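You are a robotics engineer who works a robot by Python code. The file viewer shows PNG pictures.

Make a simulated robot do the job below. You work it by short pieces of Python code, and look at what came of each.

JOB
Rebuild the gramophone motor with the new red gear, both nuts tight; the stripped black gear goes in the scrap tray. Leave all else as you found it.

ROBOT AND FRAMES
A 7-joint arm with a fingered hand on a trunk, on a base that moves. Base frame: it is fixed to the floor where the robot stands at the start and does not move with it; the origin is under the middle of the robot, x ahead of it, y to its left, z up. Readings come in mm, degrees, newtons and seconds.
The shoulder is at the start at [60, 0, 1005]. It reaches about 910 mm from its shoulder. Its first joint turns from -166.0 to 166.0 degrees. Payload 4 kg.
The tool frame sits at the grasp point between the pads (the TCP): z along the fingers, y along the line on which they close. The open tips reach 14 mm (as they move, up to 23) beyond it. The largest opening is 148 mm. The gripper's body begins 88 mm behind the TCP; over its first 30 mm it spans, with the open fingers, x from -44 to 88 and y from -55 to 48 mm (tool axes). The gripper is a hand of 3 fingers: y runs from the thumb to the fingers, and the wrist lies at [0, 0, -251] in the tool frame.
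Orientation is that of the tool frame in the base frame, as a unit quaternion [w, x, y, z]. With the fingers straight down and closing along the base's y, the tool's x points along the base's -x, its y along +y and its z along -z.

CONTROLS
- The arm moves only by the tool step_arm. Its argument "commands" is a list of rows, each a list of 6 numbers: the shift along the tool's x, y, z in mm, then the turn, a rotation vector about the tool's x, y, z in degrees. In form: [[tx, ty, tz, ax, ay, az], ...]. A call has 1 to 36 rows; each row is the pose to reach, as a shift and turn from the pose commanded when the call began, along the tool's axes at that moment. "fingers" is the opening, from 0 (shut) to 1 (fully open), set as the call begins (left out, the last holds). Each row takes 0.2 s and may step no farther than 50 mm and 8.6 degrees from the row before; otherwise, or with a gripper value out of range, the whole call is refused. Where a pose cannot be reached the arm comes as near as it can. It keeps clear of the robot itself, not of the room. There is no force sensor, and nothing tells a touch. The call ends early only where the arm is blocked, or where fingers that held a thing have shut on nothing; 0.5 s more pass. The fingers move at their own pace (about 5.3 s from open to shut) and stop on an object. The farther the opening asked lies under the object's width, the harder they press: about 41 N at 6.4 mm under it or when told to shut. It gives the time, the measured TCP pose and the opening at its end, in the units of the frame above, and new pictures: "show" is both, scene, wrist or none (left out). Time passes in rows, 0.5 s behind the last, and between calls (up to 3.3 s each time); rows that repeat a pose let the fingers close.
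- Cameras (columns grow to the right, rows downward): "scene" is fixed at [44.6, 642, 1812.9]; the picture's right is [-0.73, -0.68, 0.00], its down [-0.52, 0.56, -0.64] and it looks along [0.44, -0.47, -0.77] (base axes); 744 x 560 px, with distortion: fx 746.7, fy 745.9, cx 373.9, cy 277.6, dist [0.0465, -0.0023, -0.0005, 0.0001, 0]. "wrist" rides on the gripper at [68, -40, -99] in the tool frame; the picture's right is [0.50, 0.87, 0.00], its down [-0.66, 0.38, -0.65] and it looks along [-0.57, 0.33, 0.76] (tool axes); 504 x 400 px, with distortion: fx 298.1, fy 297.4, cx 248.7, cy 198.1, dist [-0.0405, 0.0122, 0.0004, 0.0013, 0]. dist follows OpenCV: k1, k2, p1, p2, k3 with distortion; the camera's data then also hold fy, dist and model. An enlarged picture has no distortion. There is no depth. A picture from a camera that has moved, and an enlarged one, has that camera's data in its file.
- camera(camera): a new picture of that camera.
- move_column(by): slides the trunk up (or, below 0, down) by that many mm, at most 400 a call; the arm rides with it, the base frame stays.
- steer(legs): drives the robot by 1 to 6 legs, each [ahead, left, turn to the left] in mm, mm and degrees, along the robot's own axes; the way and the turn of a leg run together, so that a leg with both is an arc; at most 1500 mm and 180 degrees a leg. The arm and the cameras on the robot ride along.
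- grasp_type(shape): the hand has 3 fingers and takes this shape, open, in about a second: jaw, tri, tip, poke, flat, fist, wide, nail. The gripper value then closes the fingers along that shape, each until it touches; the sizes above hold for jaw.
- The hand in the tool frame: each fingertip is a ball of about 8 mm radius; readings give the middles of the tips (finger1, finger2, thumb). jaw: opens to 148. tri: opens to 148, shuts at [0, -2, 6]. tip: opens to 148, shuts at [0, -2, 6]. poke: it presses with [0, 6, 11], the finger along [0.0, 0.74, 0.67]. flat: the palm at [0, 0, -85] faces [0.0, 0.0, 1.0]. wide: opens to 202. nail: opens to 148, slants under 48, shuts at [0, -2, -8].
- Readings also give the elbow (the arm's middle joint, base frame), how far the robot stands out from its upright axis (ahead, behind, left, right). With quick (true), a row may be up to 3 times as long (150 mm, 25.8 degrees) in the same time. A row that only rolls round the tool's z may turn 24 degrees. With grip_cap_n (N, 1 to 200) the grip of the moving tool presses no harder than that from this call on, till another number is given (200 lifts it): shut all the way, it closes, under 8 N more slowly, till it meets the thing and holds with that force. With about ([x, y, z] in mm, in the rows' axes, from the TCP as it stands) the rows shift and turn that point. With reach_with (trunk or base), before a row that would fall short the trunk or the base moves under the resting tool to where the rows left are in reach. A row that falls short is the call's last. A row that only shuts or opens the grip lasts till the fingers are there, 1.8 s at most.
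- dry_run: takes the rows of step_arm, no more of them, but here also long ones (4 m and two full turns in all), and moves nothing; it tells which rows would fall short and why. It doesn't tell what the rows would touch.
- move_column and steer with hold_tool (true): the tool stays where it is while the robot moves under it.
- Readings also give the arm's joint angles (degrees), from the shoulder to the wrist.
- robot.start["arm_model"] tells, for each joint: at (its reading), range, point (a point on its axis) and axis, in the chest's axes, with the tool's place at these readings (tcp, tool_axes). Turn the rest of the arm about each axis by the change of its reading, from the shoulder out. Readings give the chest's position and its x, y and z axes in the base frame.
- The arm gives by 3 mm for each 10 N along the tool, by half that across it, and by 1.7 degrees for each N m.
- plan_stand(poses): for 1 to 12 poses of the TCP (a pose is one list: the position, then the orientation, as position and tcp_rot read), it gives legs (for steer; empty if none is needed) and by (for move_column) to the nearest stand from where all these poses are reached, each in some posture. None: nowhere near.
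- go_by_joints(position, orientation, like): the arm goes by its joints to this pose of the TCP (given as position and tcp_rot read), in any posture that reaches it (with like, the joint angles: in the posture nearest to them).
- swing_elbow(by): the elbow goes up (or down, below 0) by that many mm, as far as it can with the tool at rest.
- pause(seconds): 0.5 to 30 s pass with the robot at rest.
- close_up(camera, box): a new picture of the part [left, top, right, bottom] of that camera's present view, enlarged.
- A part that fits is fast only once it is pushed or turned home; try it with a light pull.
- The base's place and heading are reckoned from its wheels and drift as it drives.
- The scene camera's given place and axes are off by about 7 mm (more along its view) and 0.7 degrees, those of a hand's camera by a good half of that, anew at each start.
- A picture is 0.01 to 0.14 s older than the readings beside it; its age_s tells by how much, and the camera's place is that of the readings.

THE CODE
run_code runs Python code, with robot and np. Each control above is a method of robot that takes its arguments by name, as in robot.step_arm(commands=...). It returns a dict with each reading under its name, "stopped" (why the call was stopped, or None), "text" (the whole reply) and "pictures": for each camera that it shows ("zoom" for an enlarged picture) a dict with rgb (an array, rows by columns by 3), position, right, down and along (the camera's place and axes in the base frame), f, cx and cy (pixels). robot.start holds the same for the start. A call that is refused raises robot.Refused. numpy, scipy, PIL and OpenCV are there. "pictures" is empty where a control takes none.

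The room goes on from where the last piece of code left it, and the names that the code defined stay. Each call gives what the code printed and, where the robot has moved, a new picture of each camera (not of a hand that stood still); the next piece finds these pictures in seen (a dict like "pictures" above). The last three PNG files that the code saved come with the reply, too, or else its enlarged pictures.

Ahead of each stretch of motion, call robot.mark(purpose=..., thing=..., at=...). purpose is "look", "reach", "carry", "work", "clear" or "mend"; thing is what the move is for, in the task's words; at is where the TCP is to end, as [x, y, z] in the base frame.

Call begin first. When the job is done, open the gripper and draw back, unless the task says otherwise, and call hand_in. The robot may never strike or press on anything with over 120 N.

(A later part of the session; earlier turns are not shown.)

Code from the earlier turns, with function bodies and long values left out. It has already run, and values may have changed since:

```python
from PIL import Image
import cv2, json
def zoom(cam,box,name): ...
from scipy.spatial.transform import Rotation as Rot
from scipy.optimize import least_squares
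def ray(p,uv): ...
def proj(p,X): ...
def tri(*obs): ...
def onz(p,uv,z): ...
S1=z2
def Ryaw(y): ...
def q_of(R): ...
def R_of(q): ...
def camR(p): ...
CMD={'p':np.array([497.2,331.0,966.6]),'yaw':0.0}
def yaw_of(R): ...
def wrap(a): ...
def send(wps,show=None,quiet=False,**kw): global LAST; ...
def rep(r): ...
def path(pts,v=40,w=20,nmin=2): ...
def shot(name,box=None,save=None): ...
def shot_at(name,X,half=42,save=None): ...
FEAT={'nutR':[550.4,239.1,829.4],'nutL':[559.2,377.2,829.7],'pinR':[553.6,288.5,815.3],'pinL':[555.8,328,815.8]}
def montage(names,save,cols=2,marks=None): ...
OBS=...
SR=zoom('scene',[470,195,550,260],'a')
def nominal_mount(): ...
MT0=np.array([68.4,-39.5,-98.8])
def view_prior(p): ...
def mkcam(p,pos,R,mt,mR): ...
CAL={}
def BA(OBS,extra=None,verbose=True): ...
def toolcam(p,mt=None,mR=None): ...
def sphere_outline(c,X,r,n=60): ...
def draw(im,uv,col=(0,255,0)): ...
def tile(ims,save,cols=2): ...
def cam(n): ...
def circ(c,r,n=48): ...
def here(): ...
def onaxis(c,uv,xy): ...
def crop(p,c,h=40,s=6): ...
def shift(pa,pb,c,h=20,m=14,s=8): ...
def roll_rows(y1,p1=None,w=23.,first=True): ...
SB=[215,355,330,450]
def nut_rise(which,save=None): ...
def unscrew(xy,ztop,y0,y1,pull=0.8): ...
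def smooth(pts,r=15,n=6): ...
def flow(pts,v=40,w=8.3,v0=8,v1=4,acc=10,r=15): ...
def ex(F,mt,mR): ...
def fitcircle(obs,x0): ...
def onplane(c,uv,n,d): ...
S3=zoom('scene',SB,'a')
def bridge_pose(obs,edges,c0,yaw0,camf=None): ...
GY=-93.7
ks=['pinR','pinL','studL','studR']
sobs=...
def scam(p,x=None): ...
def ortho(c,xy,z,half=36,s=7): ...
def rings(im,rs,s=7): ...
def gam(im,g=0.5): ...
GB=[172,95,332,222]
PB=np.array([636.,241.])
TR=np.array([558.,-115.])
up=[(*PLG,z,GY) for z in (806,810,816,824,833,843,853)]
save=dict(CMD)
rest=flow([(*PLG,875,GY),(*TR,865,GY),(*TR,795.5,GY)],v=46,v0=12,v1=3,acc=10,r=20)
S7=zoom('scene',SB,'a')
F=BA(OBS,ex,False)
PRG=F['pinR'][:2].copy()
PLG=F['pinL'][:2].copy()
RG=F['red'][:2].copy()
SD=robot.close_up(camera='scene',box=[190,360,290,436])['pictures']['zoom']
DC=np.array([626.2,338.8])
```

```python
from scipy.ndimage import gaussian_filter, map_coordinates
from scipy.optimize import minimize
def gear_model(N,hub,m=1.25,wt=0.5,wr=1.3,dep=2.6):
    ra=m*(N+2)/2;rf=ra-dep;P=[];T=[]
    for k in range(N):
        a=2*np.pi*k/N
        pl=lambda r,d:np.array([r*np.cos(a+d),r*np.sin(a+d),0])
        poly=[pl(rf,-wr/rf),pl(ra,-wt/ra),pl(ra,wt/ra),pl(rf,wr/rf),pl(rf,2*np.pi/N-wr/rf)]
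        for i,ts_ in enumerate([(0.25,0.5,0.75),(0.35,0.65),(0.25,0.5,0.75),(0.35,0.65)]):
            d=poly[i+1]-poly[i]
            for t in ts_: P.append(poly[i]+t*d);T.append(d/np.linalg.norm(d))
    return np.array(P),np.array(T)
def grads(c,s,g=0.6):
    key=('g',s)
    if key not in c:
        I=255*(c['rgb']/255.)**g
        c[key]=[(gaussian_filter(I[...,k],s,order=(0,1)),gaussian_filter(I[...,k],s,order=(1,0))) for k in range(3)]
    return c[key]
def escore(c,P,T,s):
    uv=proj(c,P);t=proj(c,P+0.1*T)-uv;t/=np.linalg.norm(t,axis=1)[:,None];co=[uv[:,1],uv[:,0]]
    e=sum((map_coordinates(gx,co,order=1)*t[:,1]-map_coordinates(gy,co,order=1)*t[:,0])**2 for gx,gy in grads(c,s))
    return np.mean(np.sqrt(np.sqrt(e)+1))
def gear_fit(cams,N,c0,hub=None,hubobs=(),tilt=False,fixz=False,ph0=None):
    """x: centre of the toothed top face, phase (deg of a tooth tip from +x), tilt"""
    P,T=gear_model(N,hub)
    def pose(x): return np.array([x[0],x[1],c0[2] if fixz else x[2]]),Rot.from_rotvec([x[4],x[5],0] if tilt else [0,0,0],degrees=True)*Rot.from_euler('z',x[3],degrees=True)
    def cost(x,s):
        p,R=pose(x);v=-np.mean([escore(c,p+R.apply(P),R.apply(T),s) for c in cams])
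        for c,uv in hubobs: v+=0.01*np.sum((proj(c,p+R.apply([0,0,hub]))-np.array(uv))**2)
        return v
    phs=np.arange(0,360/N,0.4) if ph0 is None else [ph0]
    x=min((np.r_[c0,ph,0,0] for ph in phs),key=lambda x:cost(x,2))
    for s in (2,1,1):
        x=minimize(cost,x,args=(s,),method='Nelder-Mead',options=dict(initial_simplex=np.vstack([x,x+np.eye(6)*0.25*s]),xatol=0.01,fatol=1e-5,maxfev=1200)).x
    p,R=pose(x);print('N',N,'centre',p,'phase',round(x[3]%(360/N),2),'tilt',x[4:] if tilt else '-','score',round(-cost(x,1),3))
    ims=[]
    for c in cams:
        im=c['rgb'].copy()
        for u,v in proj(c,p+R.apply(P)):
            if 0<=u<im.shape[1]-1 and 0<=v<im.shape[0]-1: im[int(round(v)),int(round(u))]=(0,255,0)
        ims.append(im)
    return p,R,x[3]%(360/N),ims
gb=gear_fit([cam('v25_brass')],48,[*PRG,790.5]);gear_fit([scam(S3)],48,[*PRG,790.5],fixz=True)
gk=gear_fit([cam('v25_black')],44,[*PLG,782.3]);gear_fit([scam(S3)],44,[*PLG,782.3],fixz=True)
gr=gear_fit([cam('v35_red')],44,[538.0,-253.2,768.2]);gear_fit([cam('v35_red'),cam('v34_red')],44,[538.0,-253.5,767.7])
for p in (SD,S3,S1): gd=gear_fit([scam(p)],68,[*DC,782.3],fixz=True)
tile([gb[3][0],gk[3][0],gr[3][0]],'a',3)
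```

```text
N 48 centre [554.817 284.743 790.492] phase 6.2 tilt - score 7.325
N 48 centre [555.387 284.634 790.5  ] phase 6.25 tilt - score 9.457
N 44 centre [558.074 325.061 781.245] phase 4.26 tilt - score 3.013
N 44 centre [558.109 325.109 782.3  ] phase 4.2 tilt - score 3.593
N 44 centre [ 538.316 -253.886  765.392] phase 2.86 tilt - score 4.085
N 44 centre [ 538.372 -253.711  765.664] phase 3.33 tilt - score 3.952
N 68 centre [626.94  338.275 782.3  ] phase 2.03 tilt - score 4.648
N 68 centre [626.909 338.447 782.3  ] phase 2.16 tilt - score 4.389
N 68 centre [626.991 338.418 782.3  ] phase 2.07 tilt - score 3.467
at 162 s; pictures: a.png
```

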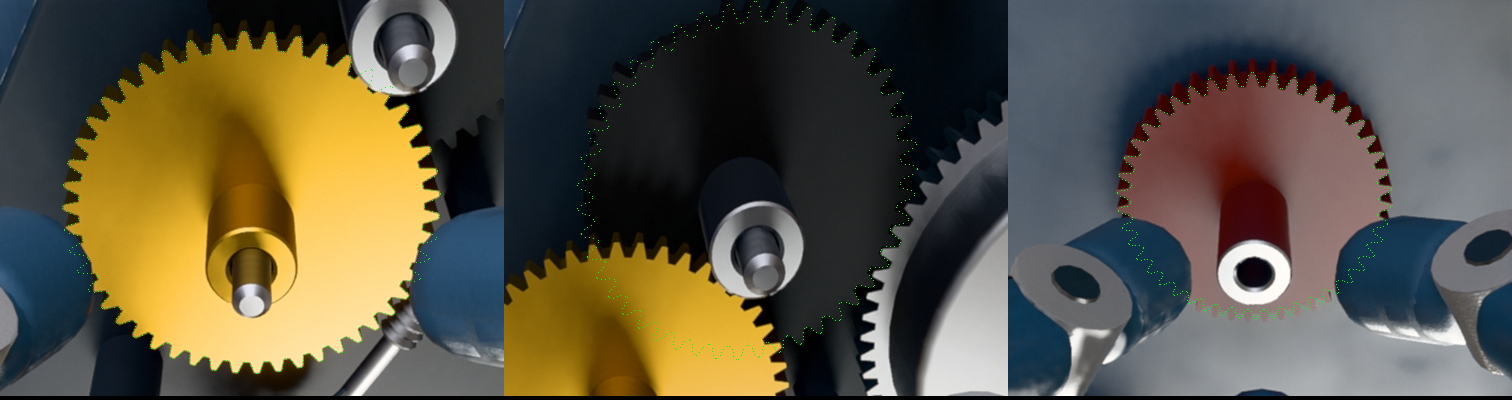

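```python
RG=np.array([538.45,-254.0])
robot.mark(purpose='reach',thing='new red gear',at=[*RG,788])
r=send(flow([(*RG,788,GY)],v=13))
shot('v36_g',GB)
r=send([here()],fingers=0.0,grip_cap_n=12)
shot('v37_g',GB)
RY=GY+1.4
robot.mark(purpose='carry',thing='new red gear',at=[*PLG,804])
rows=flow([(*RG,866,GY),(*PLG,868,RY),(*PLG,851,RY)],v=46,v0=6,v1=4,acc=10,r=20);print(len(rows));r=send(rows)
shot('v38');shot('v38_g',GB)
for k in ['studL','studR','pinR']: shot_at('v38_'+k,CAL['F'][k])
montage(['v36_g','v37_g','v38_g','v38_studL','v38_studR','v38_pinR'],'b',3,marks={'v38_'+k:proj(cam('v38_'+k),CAL['F'][k]) for k in ['studL','studR','pinR']})
S8=zoom('scene',SB,'a')
```

```text
t 162.6 cmd [ 538.45 -254.    788.  ] -93.7 err [ 1.8  1.4 -0.3] rot [ 0.16 -0.01  0.05] gap 28.8 tips [[18.4, 11.0, 5.8], [-19.0, 10.1, 5.3], [-0.1, -21.9, 6.1]] q [42.9, 45.1, -11.7, 85.2, 10.8, 50.8, -54.4] chest z 1003.5
t 164.2 cmd [ 538.45 -254.    788.  ] -93.7 err [ 1.8  1.2 -0.3] rot [ 0.16 -0.01  0.05] gap 10.4 tips [[11.0, 6.1, 6.1], [-10.9, 6.0, 5.3], [-0.6, -11.8, 4.9]] q [42.9, 45.1, -11.7, 85.3, 10.8, 50.7, -54.4] chest z 1003.5
20
t 168.5 cmd [557.275 324.796 851.   ] -92.3 err [1.3 3.  1.4] rot [-0.08  0.08  0.03] gap 11.0 tips [[10.6, 6.1, 5.0], [-11.2, 5.8, 4.8], [-0.3, -11.1, 4.8]] q [-20.5, 19.1, 5.2, 117.1, -2.7, 44.1, 29.7] chest z 1003.5
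at 169 s; pictures: scene, wrist, b.png, a.png
```

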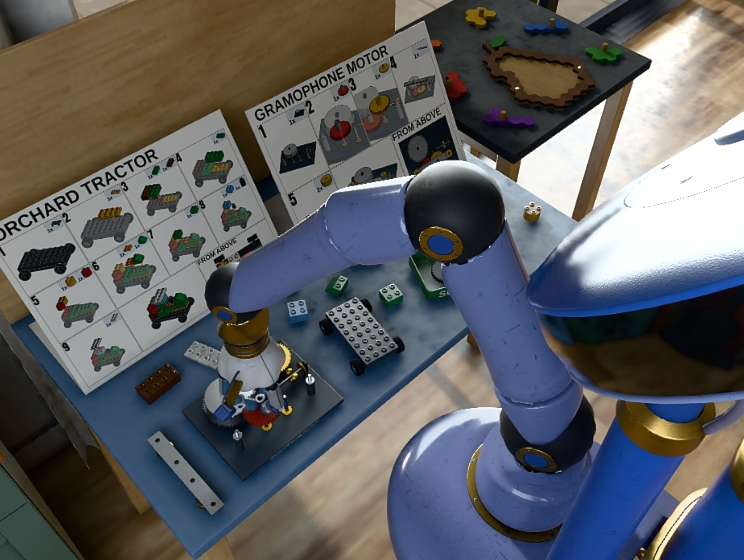

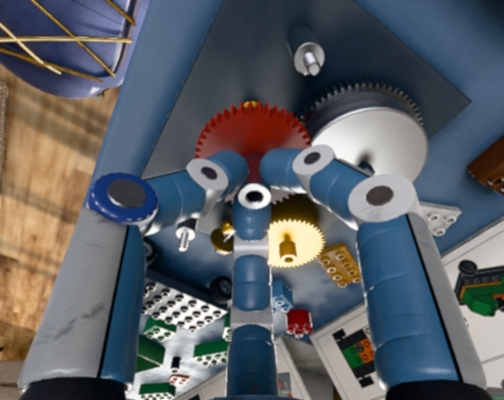

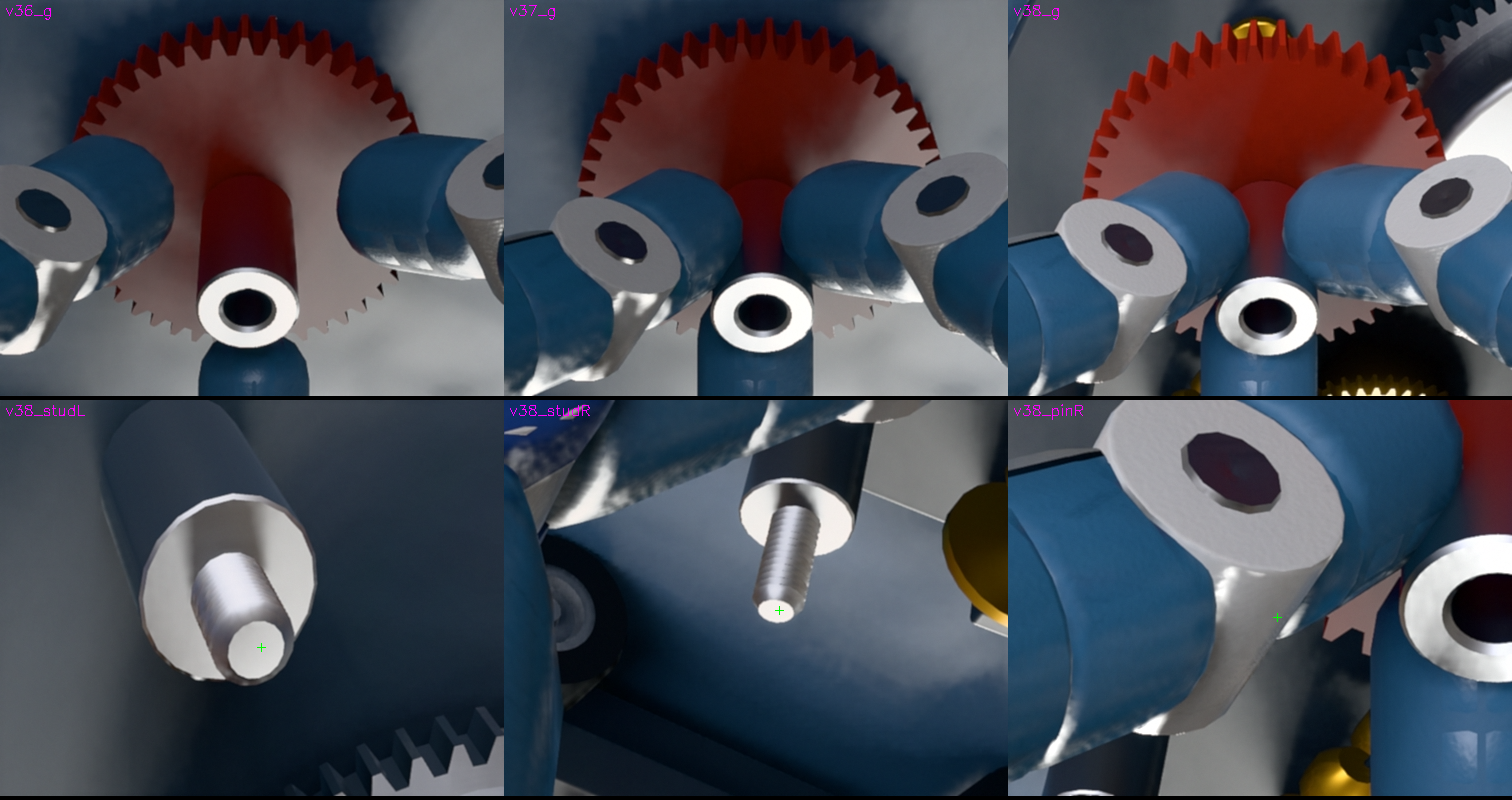

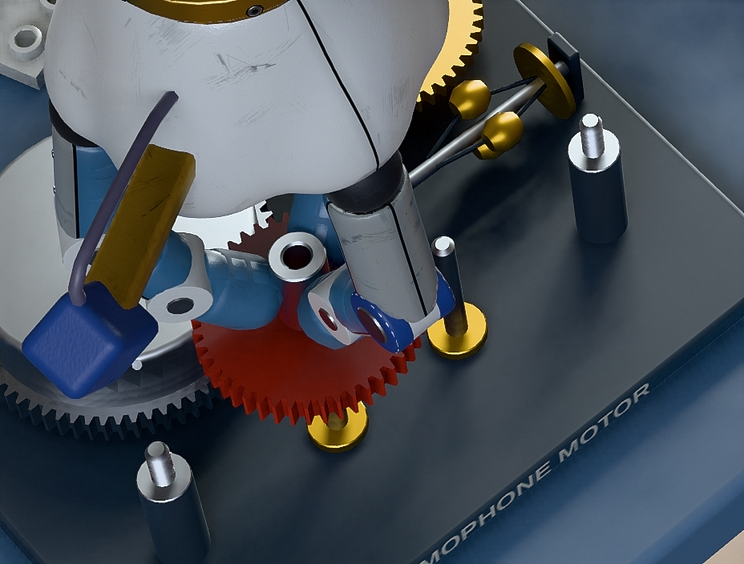

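```python
OBS.update({'v38_studL':{'studL':(255.7,250)},'v38_studR':{'studR':(271.7,211.5)}})
F=BA(OBS,ex,False);print(F['pinL'],CAL['P']['v38'][0]-CMD['p'])
g=gear_fit([cam('v38_g')],44,[557.8,324.9,829],hub=24,hubobs=[(cam('v38_g'),(259,317))],tilt=True)
print('bottom',g[0]+g[1].apply([0,0,-8]),'top',g[0]+g[1].apply([0,0,24]))
g2=gear_fit([scam(S8)],44,g[0],fixz=True)
print(onz(scam(S8),(297,257),g[0][2]+24))
tile([g[3][0],g2[3][0][150:550,100:604]],'a')
```

```text
[557.255 324.757 815.834] [0.315 0.494 0.103]
N 44 centre [557.957 327.081 831.253] phase 0.98 tilt [ 1.758 -1.063] score 3.097
bottom [558.105 327.326 823.259] top [557.512 326.344 855.238]
N 44 centre [558.603 326.535 831.253] phase 0.46 tilt - score 3.243
[558.005 325.43  855.253]
at 169 s; pictures: a.png
```

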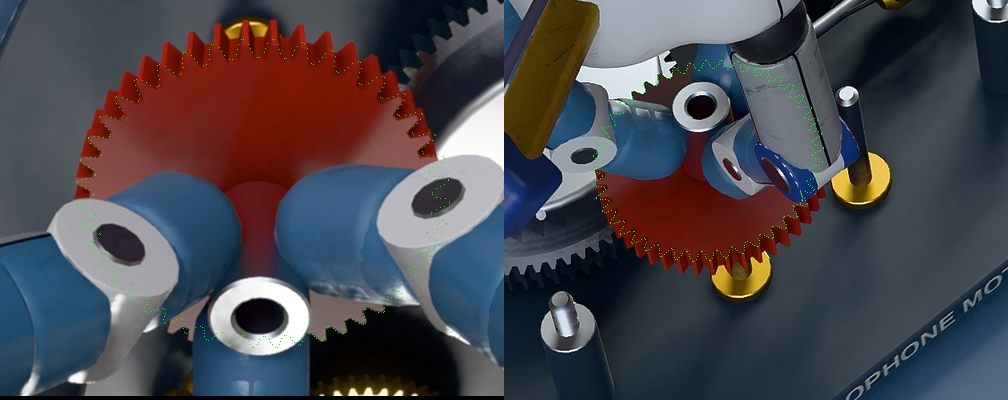

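```python
print(tri((cam('v38_g'),(259,317)),(scam(S8),(297,257))))
def big(im,s=3): return cv2.resize(im,None,fx=s,fy=s,interpolation=cv2.INTER_CUBIC)
def overlay(c,p,R,N,s=3,g=0.7):
    P,T=gear_model(N,0);im=big(gam(c['rgb'],g),s);draw(im,(proj(c,p+R.apply(P))+0.5)*s-0.5);return im
g=gear_fit([cam('v38_g'),scam(S8)],44,[558.3,325.6,829.5],hub=24,hubobs=[(cam('v38_g'),(259,317)),(scam(S8),(297,257))],tilt=True)
print('bottom',g[0]+g[1].apply([0,0,-8]),'top',g[0]+g[1].apply([0,0,24]))
Image.fromarray(overlay(cam('v38_g'),g[0],g[1],44)[0:1100,180:1380]).save('a.png')
Image.fromarray(overlay(scam(S8),g[0],g[1],44,4)[800:1800,700:1800]).save('b.png')
ims=[]
for k,X in [('pinL',F['pinL']),('wL',[*F['pinL'][:2],773.6]),('pinR',F['pinR']),('wR',[*F['pinR'][:2],773.6]),('sL',F['studL']),('sR',F['studR'])]:
    uv=proj(scam(S7),X);im=crop(S7,uv,40,5);q=(uv-(uv.astype(int)-40)+0.5)*5-0.5;cv2.drawMarker(im,(int(q[0]),int(q[1])),(0,255,0),cv2.MARKER_CROSS,15,1)
    draw(im,(proj(scam(S7),circ(X,7 if k[0]=='w' else 1.75,24))-(uv.astype(int)-40)+0.5)*5-0.5,(255,0,0));ims.append(im)
tile(ims,'c',3)
```

```text
(array([558.694, 324.963, 853.53 ]), [0.22, 0.22])
N 44 centre [558.791 326.228 830.145] phase 0.91 tilt [ 1.999 -1.224] score 3.01
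bottom [558.962 326.507 822.152] top [558.279 325.391 854.125]
at 169 s; pictures: a.png, b.png, c.png
```

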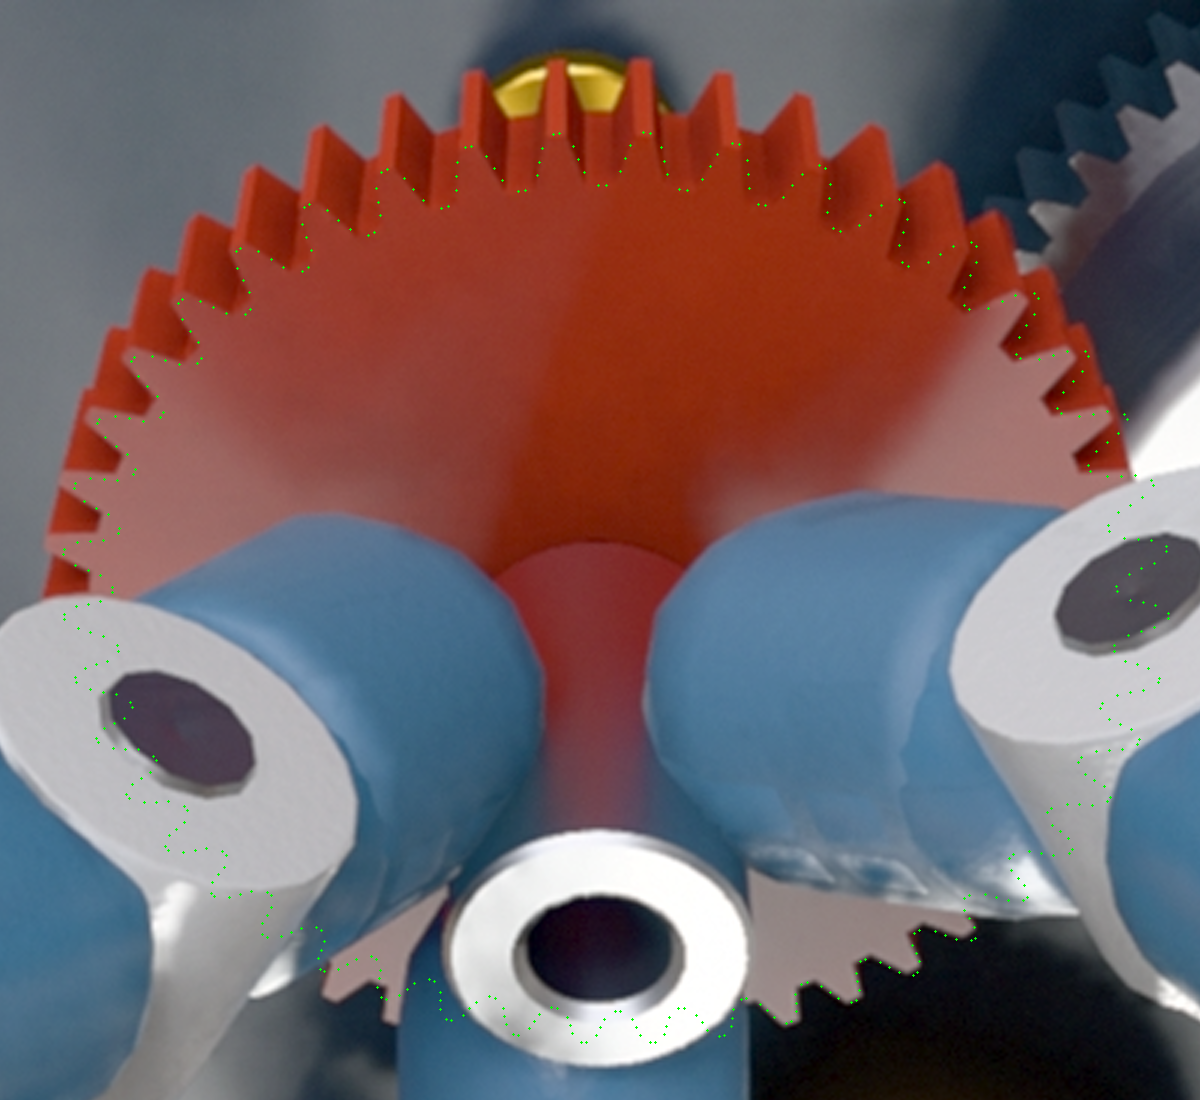

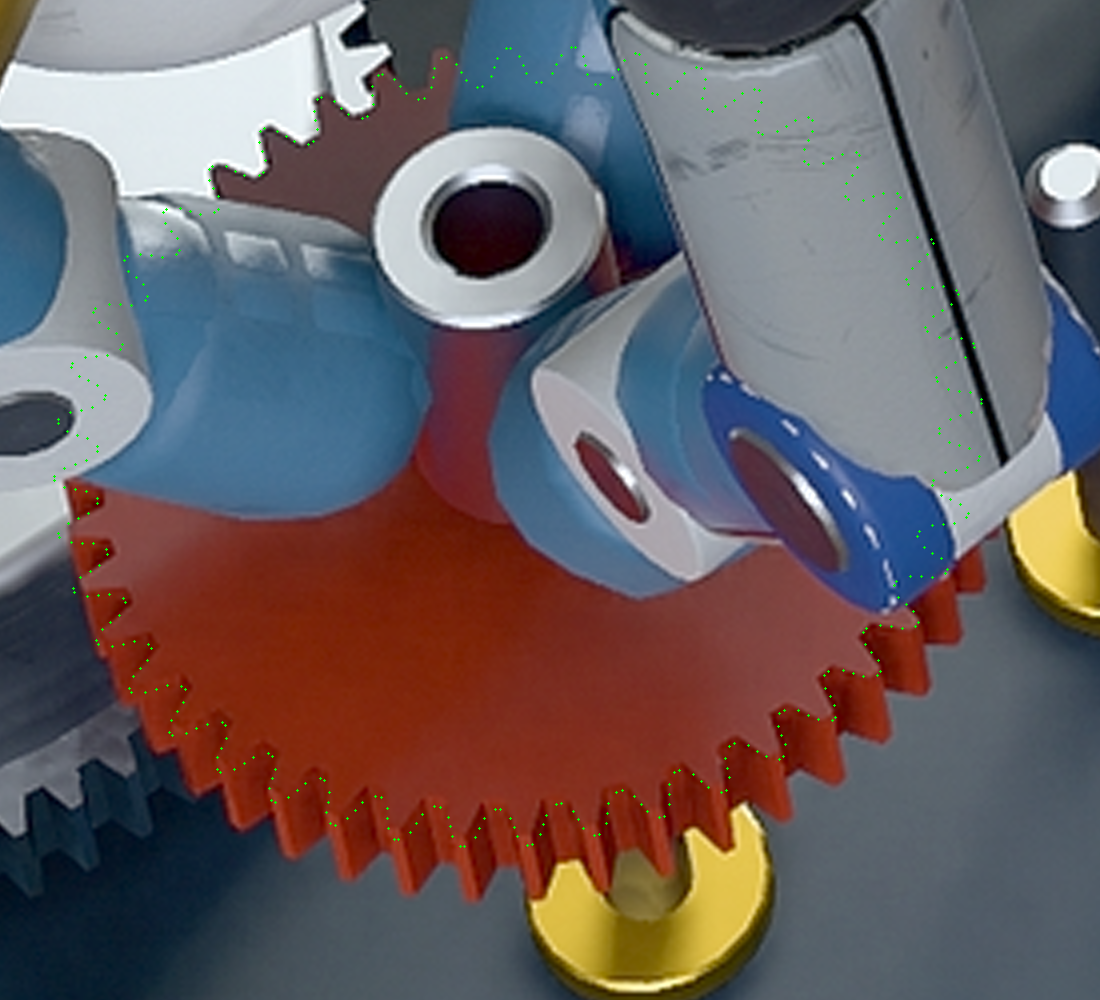

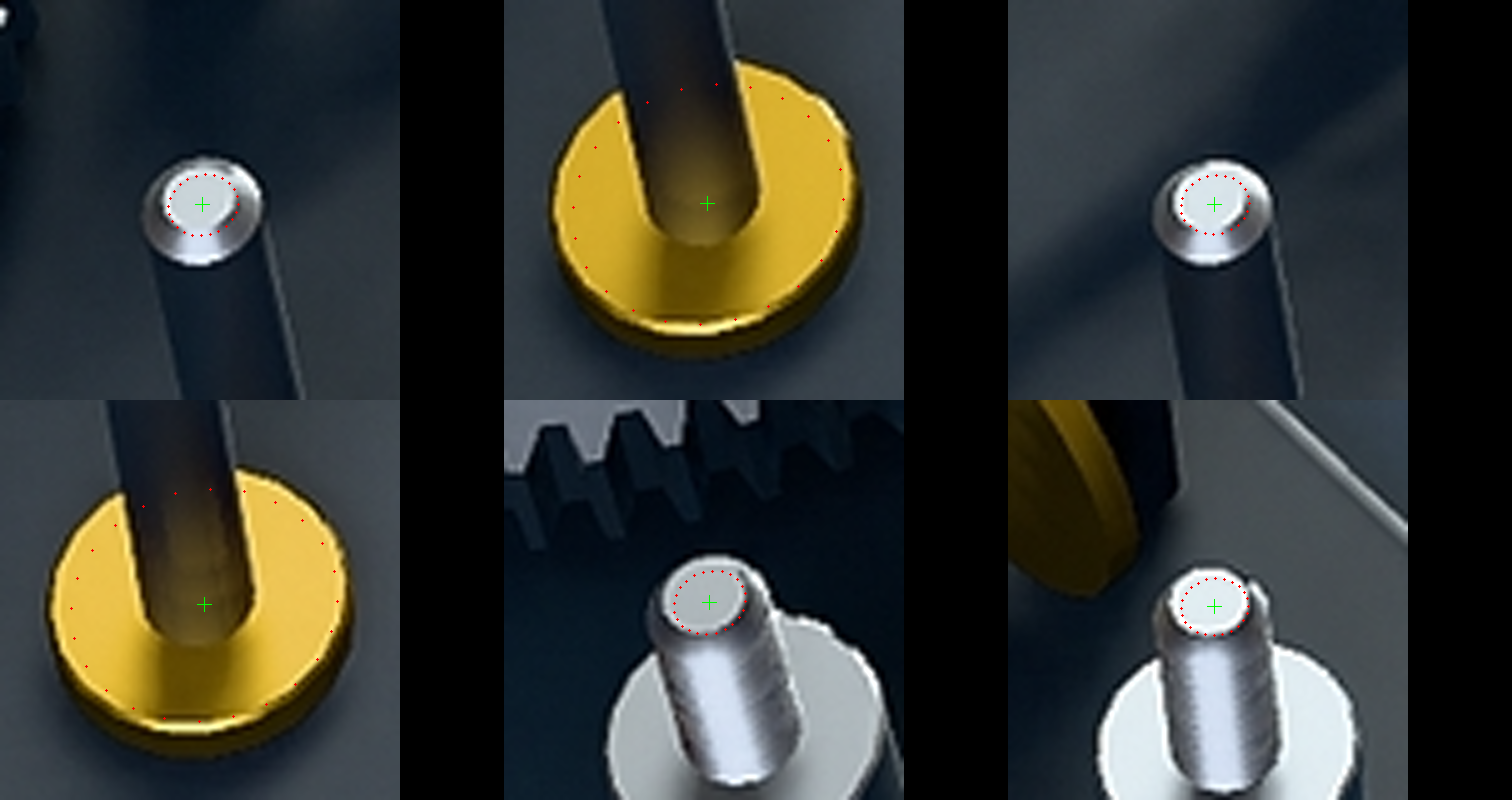

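```python
sobs2=[(S7,k,proj(scam(S7),F[k])+np.array(d)) for k,d in [('pinL',(-0.4,-1.0)),('pinR',(-0.7,-1.1)),('studL',(-0.9,-1.0)),('studR',(-1.0,-0.9))]]+sobs[4:]
s=least_squares(lambda x:np.r_[np.concatenate([(proj(scam(p,x),F[k])-uv)/(2 if k[0]=='c' else 0.8 if k[0]=='n' else 0.3) for p,k,uv in sobs2]),x[:3]/12,x[3:]/0.7],CAL['sx']);CAL['sx']=s.x;print(s.x)
def gear_pnp(N,x0,hub,tips,hubobs):
    ra=1.25*(N+2)/2;a=2*np.pi*np.arange(N)/N;TP=np.c_[ra*np.cos(a),ra*np.sin(a),0*a]
    pose=lambda x:(x[:3],Rot.from_rotvec([x[4],x[5],0],degrees=True)*Rot.from_euler('z',x[3],degrees=True))
    def f(x):
        p,R=pose(x);res=[]
        for c,uvs in tips:
            q=proj(c,p+R.apply(TP))
            for uv in uvs: d=q-uv;res.append(d[np.argmin((d**2).sum(1))])
        for c,uv in hubobs: res.append(2*(proj(c,p+R.apply([0,0,hub+x[6]]))-np.array(uv)))
        return np.r_[np.concatenate(res),x[6]/0.3]
    s=least_squares(f,np.r_[x0,0]);p,R=pose(s.x)
    print('centre',p,'phase',round(s.x[3]%(360/N),2),'tilt',s.x[4:6],'hub',round(hub+s.x[6],2),'rms',np.sqrt(np.mean(s.fun**2)).round(2),'| bottom',p+R.apply([0,0,hub-32]),'top',p+R.apply([0,0,hub]))
    return p,R
tw=(np.array([(556,132),(645,132),(733,143),(819,166),(1024,294),(1073,351),(1108,412),(467,146),(383,170),(305,204),(237,247),(177,297),(126,354),(87,415),(62,478),(49,541),(970,931),(915,970),(855,1000),(791,1021),(328,996),(391,1020)])+[180.5,0.5])/3-0.5
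tsn=(np.array([(214,170),(264,130),(318,96),(441,49),(68,487),(77,582),(915,626),(876,673),(830,716),(780,758)])+[700.5,800.5])/4-0.5
hw=(np.array([599,955])+[180.5,0.5])/3-0.5;hs=(np.array([486,222])+[700.5,800.5])/4-0.5
x0=[558.3,325.9,830,0.9,1,-1]
gear_pnp(44,x0,24,[(cam('v38_g'),tw)],[(cam('v38_g'),hw)])
p_,R_=gear_pnp(44,x0,24,[(cam('v38_g'),tw),(scam(S8),tsn)],[(cam('v38_g'),hw),(scam(S8),hs)])
```

```text
[  1.065 -13.164  -9.666  -0.162  -0.162  -0.024]
centre [558.697 326.01  829.948] phase 0.97 tilt [ 0.775 -1.171] hub 24.48 rms 2.21 | bottom [558.86  326.118 821.95 ] top [558.206 325.686 853.94 ]
centre [558.709 325.976 829.846] phase 0.92 tilt [ 0.91  -1.096] hub 24.65 rms 2.04 | bottom [558.862 326.103 821.848] top [558.25  325.595 853.839]
at 169 s; pictures: none, as the robot has not moved
```

```python
def polar_spec(c,xy,z,r0,Ns):
    a=np.linspace(0,2*np.pi,1440,endpoint=False);uv=proj(c,np.c_[xy[0]+r0*np.cos(a),xy[1]+r0*np.sin(a),np.full(1440,z)])
    I=map_coordinates(c['rgb'].astype(float).mean(2),[uv[:,1],uv[:,0]],order=1)
    return {N:(round(abs(np.sum(I*np.exp(1j*N*a)))/1440,1),round(np.degrees(np.angle(np.sum(I*np.exp(1j*N*a))))/N%(360/N),2)) for N in Ns}
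print('red',polar_spec(scam(SR),RG,765.6,27.4,range(41,49)))
print('red',polar_spec(cam('v35_red'),RG,765.6,27.4,range(41,49)))
print('black',polar_spec(cam('v25_black'),PLG,781.8,27.4,range(41,49)))
print('brass',polar_spec(cam('v25_brass'),PRG,790.5,30,range(45,52)))
print('drum',polar_spec(scam(SD),[626.6,338.4],782,42.4,range(64,73)))
for N in (43,44,45,46):
    for ph in (0.9,3.5,6): gear_pnp(N,[558.3,325.5,829.5,ph,0,0],24,[(cam('v38_g'),tw),(scam(S8),tsn)],[(cam('v38_g'),hw),(scam(S8),hs)])
```

```text
red {41: (np.float64(2.1), np.float64(3.2)), 42: (np.float64(5.5), np.float64(8.0)), 43: (np.float64(10.6), np.float64(5.1)), 44: (np.float64(10.7), np.float64(2.21)), 45: (np.float64(20.3), np.float64(5.0)), 46: (np.float64(8.7), np.float64(6.26)), 47: (np.float64(6.6), np.float64(6.38)), 48: (np.float64(2.4), np.float64(7.01))}
red {41: (np.float64(1.2), np.float64(8.01)), 42: (np.float64(3.3), np.float64(1.24)), 43: (np.float64(3.6), np.float64(1.39)), 44: (np.float64(12.3), np.float64(3.0)), 45: (np.float64(10.1), np.float64(5.32)), 46: (np.float64(3.4), np.float64(7.1)), 47: (np.float64(4.6), np.float64(6.51)), 48: (np.float64(1.7), np.float64(0.76))}
black {41: (np.float64(2.5), np.float64(7.55)), 42: (np.float64(2.3), np.float64(8.14)), 43: (np.float64(1.0), np.float64(7.87)), 44: (np.float64(1.6), np.float64(3.45)), 45: (np.float64(2.4), np.float64(4.6)), 46: (np.float64(1.0), np.float64(6.7)), 47: (np.float64(1.5), np.float64(1.44)), 48: (np.float64(2.4), np.float64(1.47))}
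brass {45: (np.float64(5.3), np.float64(3.11)), 46: (np.float64(2.9), np.float64(3.15)), 47: (np.float64(4.7), np.float64(6.07)), 48: (np.float64(31.2), np.float64(6.19)), 49: (np.float64(7.2), np.float64(5.03)), 50: (np.float64(4.6), np.float64(3.11)), 51: (np.float64(4.5), np.float64(1.94))}
drum {64: (np.float64(4.3), np.float64(4.19)), 65: (np.float64(7.0), np.float64(2.86)), 66: (np.float64(4.6), np.float64(0.82)), 67: (np.float64(17.2), np.float64(4.69)), 68: (np.float64(17.2), np.float64(2.08)), 69: (np.float64(10.3), np.float64(0.2)), 70: (np.float64(5.5), np.float64(3.28)), 71: (np.float64(4.7), np.float64(2.23)), 72: (np.float64(1.9), np.float64(4.61))}
centre [557.902 325.935 830.372] phase 4.53 tilt [-1.875 -1.258] hub 25.79 rms 2.71 | bottom [558.077 325.674 822.378] top [557.375 326.721 854.353]
centre [557.902 325.936 830.372] phase 4.53 tilt [-1.875 -1.258] hub 25.79 rms 2.71 | bottom [558.077 325.674 822.378] top [557.375 326.721 854.353]
centre [557.902 325.936 830.372] phase 4.53 tilt [-1.875 -1.258] hub 25.79 rms 2.71 | bottom [558.077 325.674 822.378] top [557.375 326.721 854.353]
centre [558.709 325.976 829.846] phase 0.92 tilt [ 0.91  -1.096] hub 24.65 rms 2.04 | bottom [558.862 326.103 821.848] top [558.25  325.595 853.839]
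centre [558.709 325.976 829.846] phase 0.92 tilt [ 0.91  -1.096] hub 24.65 rms 2.04 | bottom [558.862 326.103 821.848] top [558.25  325.595 853.839]
centre [557.918 324.802 829.626] phase 5.62 tilt [-1.909  0.572] hub 24.94 rms 2.9 | bottom [557.838 324.536 821.631] top [558.158 325.601 853.612]
centre [558.711 324.856 829.073] phase 2.04 tilt [0.838 0.776] hub 23.89 rms 1.05 | bottom [558.602 324.973 821.075] top [559.035 324.505 853.068]
centre [558.711 324.856 829.073] phase 2.04 tilt [0.838 0.776] hub 23.89 rms 1.05 | bottom [558.602 324.973 821.075] top [559.035 324.505 853.068]
centre [560.089 323.846 825.22 ] phase 0.42 tilt [-1.016 -2.27 ] hub 27.24 rms 5.41 | bottom [560.406 323.705 817.228] top [559.138 324.272 849.197]
centre [559.471 325.012 828.688] phase 6.48 tilt [3.683 0.853] hub 22.92 rms 2.84 | bottom [559.352 325.526 820.705] top [559.828 323.47  852.636]
centre [558.646 323.808 828.465] phase 3.05 tilt [0.77  2.765] hub 23.09 rms 2.8 | bottom [558.26  323.915 820.475] top [559.803 323.485 852.435]
centre [559.471 325.012 828.688] phase 6.48 tilt [3.683 0.853] hub 22.92 rms 2.84 | bottom [559.352 325.526 820.705] top [559.828 323.47  852.636]
at 169 s; pictures: none, as the robot has not moved
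```

```python
RA={}
def gear_pnp(N,x0,hub,tips,hubobs,ra0=None,free=True):
    ra0=ra0 or RA.get(N,1.25*(N+2)/2);a=2*np.pi*np.arange(N)/N;TP=np.c_[np.cos(a),np.sin(a),0*a]
    pose=lambda x:(x[:3],Rot.from_rotvec([x[4],x[5],0],degrees=True)*Rot.from_euler('z',x[3],degrees=True))
    def f(x):
        p,R=pose(x);res=[]
        for c,uvs in tips:
            q=proj(c,p+R.apply(TP*(ra0+x[7])))
            for uv in uvs: d=q-uv;res.append(d[np.argmin((d**2).sum(1))])
        for c,uv in hubobs: res.append(2*(proj(c,p+R.apply([0,0,hub+x[6]]))-np.array(uv)))
        return np.r_[np.concatenate(res),x[6]/0.3,x[7]/(1 if free else 0.01)]
    s=least_squares(f,np.r_[x0,0,0]);p,R=pose(s.x)
    print('centre',p,'phase',round(s.x[3]%(360/N),2),'tilt',s.x[4:6],'hub',round(hub+s.x[6],2),'ra',round(ra0+s.x[7],2),'rms',np.sqrt(np.mean(s.fun**2)).round(2),'| bottom',p+R.apply([0,0,hub-32]),'top',p+R.apply([0,0,hub]))
    return p,R,ra0+s.x[7]
p_,R_,RA[45]=gear_pnp(45,[558.7,324.9,829,2,0,0],24,[(cam('v38_g'),tw),(scam(S8),tsn)],[(cam('v38_g'),hw),(scam(S8),hs)])
_gm=gear_model
def gear_model(N,hub,**k): return _gm(N,hub,m=2*RA.get(N,1.25*(N+2)/2)/(N+2),**k)
gear_fit([cam('v25_black')],45,[*PLG,781.8]);gear_fit([scam(S3)],45,[*PLG,781.8],fixz=True);gear_fit([cam('v31_g')],45,[*PLG,781.8]);gear_fit([cam('v35_red')],45,[*RG,765.6])
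for N in (66,67,68,69):
    for ra in (42.8,43.3,43.8):
        RA[N]=ra;print(ra,end=' ');gear_fit([scam(SD)],N,[626.4,338.5,781.8],fixz=True)
```

```text
centre [558.438 325.278 829.787] phase 2.07 tilt [0.601 0.497] hub 23.95 ra 29.06 rms 0.81 | bottom [558.368 325.362 821.788] top [558.646 325.026 853.785]
N 45 centre [557.194 324.858 782.302] phase 4.89 tilt - score 3.272
N 45 centre [557.54  324.657 781.8  ] phase 5.0 tilt - score 4.058
N 45 centre [557.177 324.698 781.893] phase 4.92 tilt - score 3.466
N 45 centre [ 538.418 -254.067  766.265] phase 5.37 tilt - score 4.488
42.8 N 66 centre [625.476 338.366 781.8  ] phase 2.3 tilt - score 4.717
43.3 N 66 centre [625.458 338.763 781.8  ] phase 2.53 tilt - score 3.677
43.8 N 66 centre [626.65  338.553 781.8  ] phase 0.99 tilt - score 3.063
42.8 N 67 centre [626.01  338.203 781.8  ] phase 4.72 tilt - score 5.15
43.3 N 67 centre [626.22  338.203 781.8  ] phase 4.75 tilt - score 5.465
43.8 N 67 centre [626.555 338.519 781.8  ] phase 4.78 tilt - score 3.775
42.8 N 68 centre [626.814 337.772 781.8  ] phase 1.6 tilt - score 3.58
43.3 N 68 centre [626.733 337.885 781.8  ] phase 1.64 tilt - score 4.664
43.8 N 68 centre [626.953 338.212 781.8  ] phase 2.03 tilt - score 4.608
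42.8 N 69 centre [625.772 338.38  781.8  ] phase 0.89 tilt - score 3.234
43.3 N 69 centre [626.203 338.368 781.8  ] phase 0.95 tilt - score 3.449
43.8 N 69 centre [627.328 338.216 781.8  ] phase 4.64 tilt - score 4.016
at 169 s; pictures: none, as the robot has not moved
```

```python
RY=RY+2.6;Q=CMD['p'][:2]+[-1.1,-0.45]
robot.mark(purpose='carry',thing='new red gear',at=[*Q,803])
r=send([(*Q,z,RY) for z in (849,847,845,843,840.5,838)])
shot('v39');shot('v39_g',GB)
S9=zoom('scene',SB,'a')
montage(['v38_g','v39_g'],'b')
g=gear_fit([cam('v39_g')],45,[557.3,324.8,816.8]);g=gear_fit([scam(S9)],45,[557.3,324.8,816.8],fixz=True)
```

```text
t 170.0 cmd [556.175 324.346 838.   ] -89.7 err [ 0.4  0.8 -0.1] rot [-0.24  0.08  0.02] gap 11.0 tips [[10.6, 6.1, 5.0], [-11.2, 5.8, 4.8], [-0.3, -11.1, 4.8]] q [-20.2, 20.4, 5.6, 118.1, -3.1, 41.8, 27.5] chest z 1003.5
N 45 centre [556.975 323.914 816.484] phase 5.42 tilt - score 3.278
N 45 centre [557.398 324.215 816.8  ] phase 5.39 tilt - score 3.205
at 170 s; pictures: scene, wrist, a.png, b.png
```

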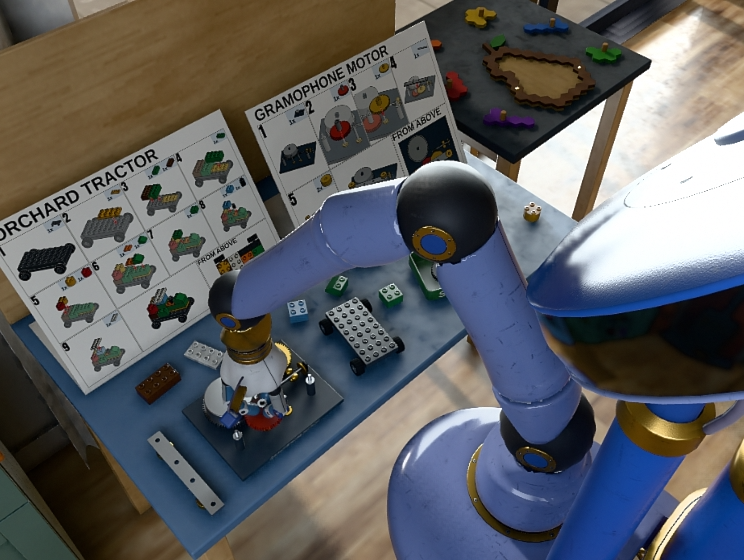

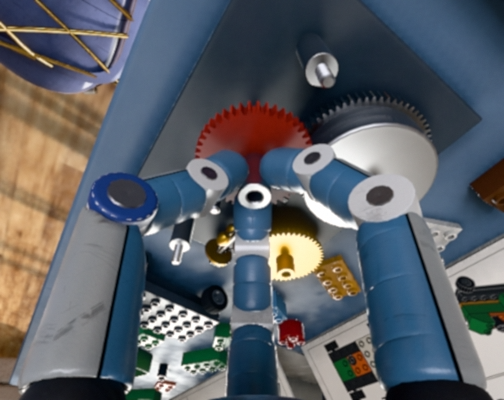

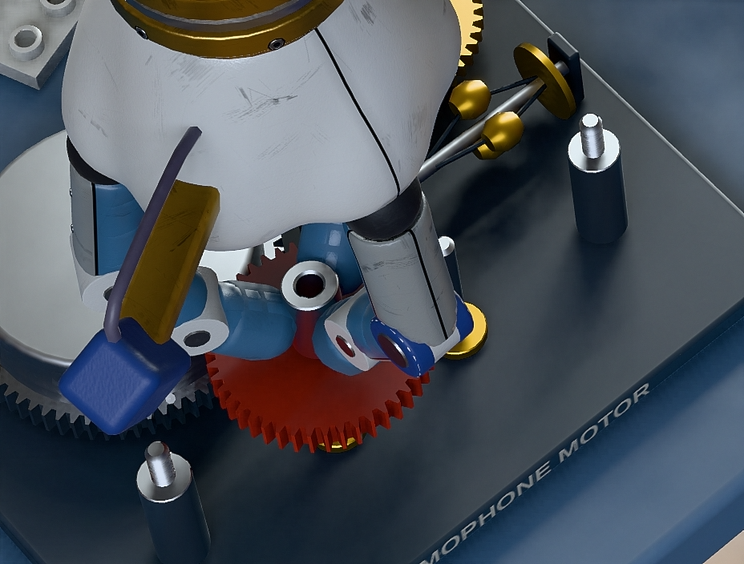

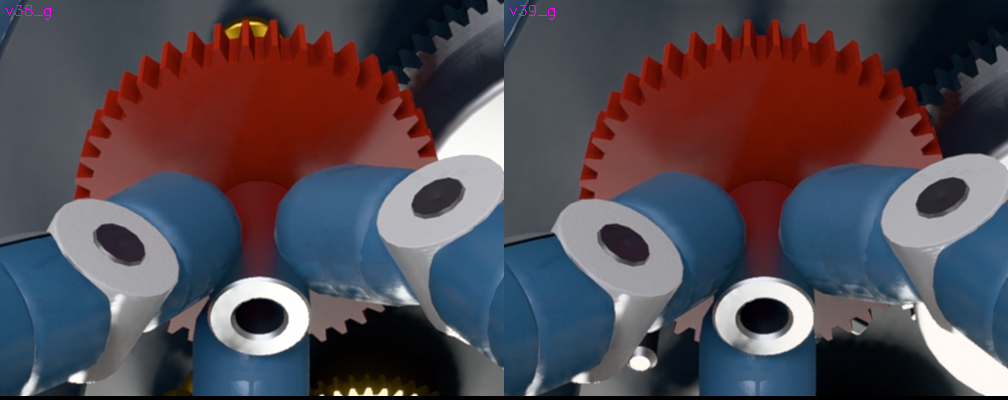

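```python
RY-=0.7;Q=Q+[0,0.4]
r=send([(*Q,z,RY) for z in (834,828,822,817,813,810,807,804.5,802.6)])
shot('v40');shot('v40_g',GB)
S10=zoom('scene',SB,'a')
montage(['v32_g','v40_g'],'b')
g=gear_fit([cam('v40_g')],45,[557.3,324.8,781.9]);g=gear_fit([scam(S10)],45,[557.3,324.8,781.9],fixz=True)
```

```text
t 172.2 cmd [556.175 324.746 802.6  ] -90.4 err [-0.1  1.4  0.8] rot [-0.24  0.24  0.16] gap 11.0 tips [[10.6, 6.1, 5.0], [-11.2, 5.8, 4.8], [-0.3, -11.1, 4.8]] q [-20.8, 24.8, 5.0, 119.3, -3.8, 36.2, 28.7] chest z 1003.5
N 45 centre [557.378 324.611 781.601] phase 4.91 tilt - score 3.357
N 45 centre [557.696 324.785 781.9  ] phase 5.07 tilt - score 3.427
at 172 s; pictures: scene, wrist, a.png, b.png
```

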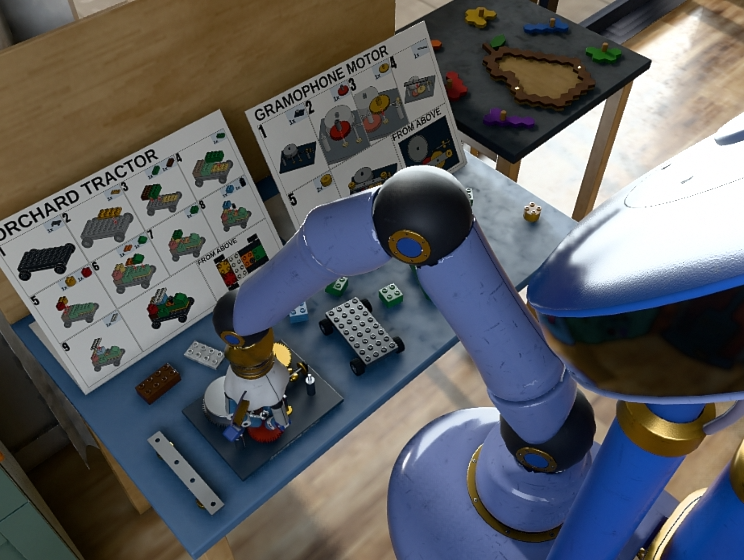

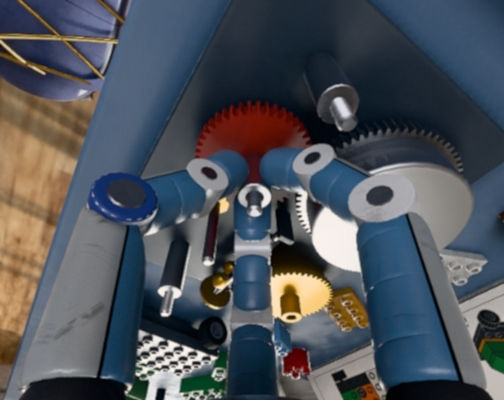

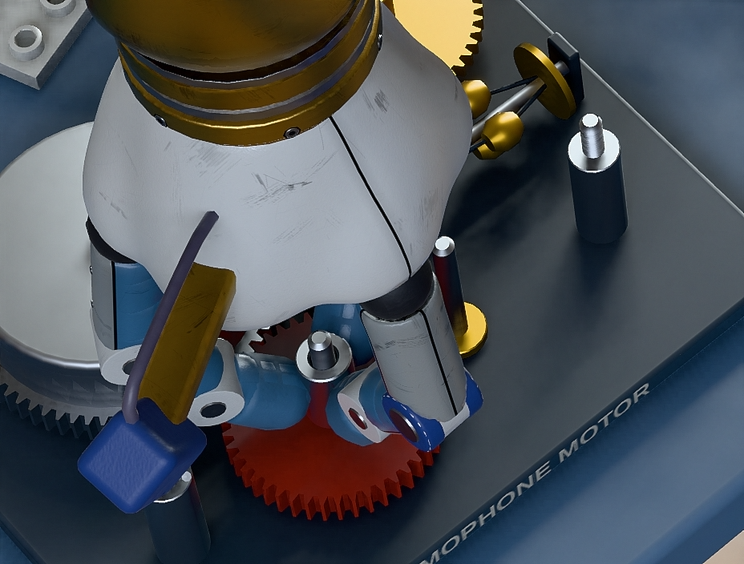

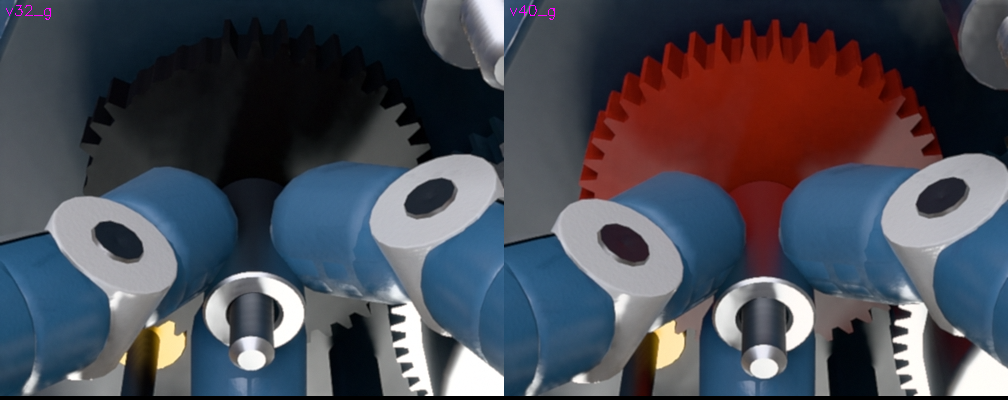

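```python
g=gear_fit([cam('v30_g')],48,[635.6,241.4,788.5]);g=gear_fit([scam(S7)],48,[635.6,241.4,788.5],fixz=True)
robot.mark(purpose='work',thing='new red gear',at=[*Q,801])
r=send([(*Q,801,RY)])
robot.mark(purpose='clear',thing='new red gear',at=[*Q,843])
r=send([here()],fingers=0.18)
shot('v41_g',GB)
PB2=np.array([635.1,241.1])
robot.mark(purpose='reach',thing='brass gear',at=[*PB2,804])
r=send(flow([(*Q,845,RY),(*PB2,843,GY),(*PB2,804,GY)],v=28,v1=4,acc=9,r=12))
shot('v42');shot('v42_g',GB)
S11=zoom('scene',SB,'a')
montage(['v41_g','v42_g'],'b')
g=gear_fit([cam('v41_g')],45,[557.3,324.8,781.9]);g=gear_fit([scam(S11)],45,[557.3,324.8,781.9],fixz=True);g=gear_fit([cam('v42_g')],48,[635.6,241.4,788.5])
```

```text
N 48 centre [635.863 240.59  787.091] phase 6.62 tilt - score 4.521
N 48 centre [636.205 240.751 788.5  ] phase 6.42 tilt - score 5.952
t 172.7 cmd [556.175 324.746 801.   ] -90.4 err [-0.2  1.6  1.9] rot [-0.24  0.24  0.16] gap 11.1 tips [[10.6, 6.1, 5.0], [-11.2, 5.8, 4.8], [-0.3, -11.1, 4.8]] q [-20.8, 24.9, 5.0, 119.3, -3.8, 36.1, 28.7] chest z 1003.6
t 174.0 cmd [556.175 324.746 801.   ] -90.4 err [-2.   0.1  0.1] rot [-0.24  0.24  0.16] gap 26.9 tips [[19.0, 9.7, 6.2], [-18.3, 11.2, 6.2], [0.3, -21.1, 5.0]] q [-20.8, 25.0, 5.0, 119.5, -3.8, 35.8, 28.7] chest z 1003.5
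t 176.4 cmd [635.1 241.1 804. ] -93.7 err [0.4 0.8 1.5] rot [-0.24  0.09  0.14] gap 27.8 tips [[19.5, 11.1, 6.4], [-18.3, 11.2, 6.2], [0.3, -21.1, 5.0]] q [-9.2, 30.7, 2.0, 108.1, -1.9, 41.3, 16.0] chest z 1003.6
N 45 centre [557.164 325.072 782.246] phase 4.76 tilt - score 3.257
N 45 centre [557.347 324.902 781.9  ] phase 4.77 tilt - score 5.771
N 48 centre [636.142 240.16  787.325] phase 6.53 tilt - score 4.394
at 176 s; pictures: scene, wrist, a.png, b.png
```

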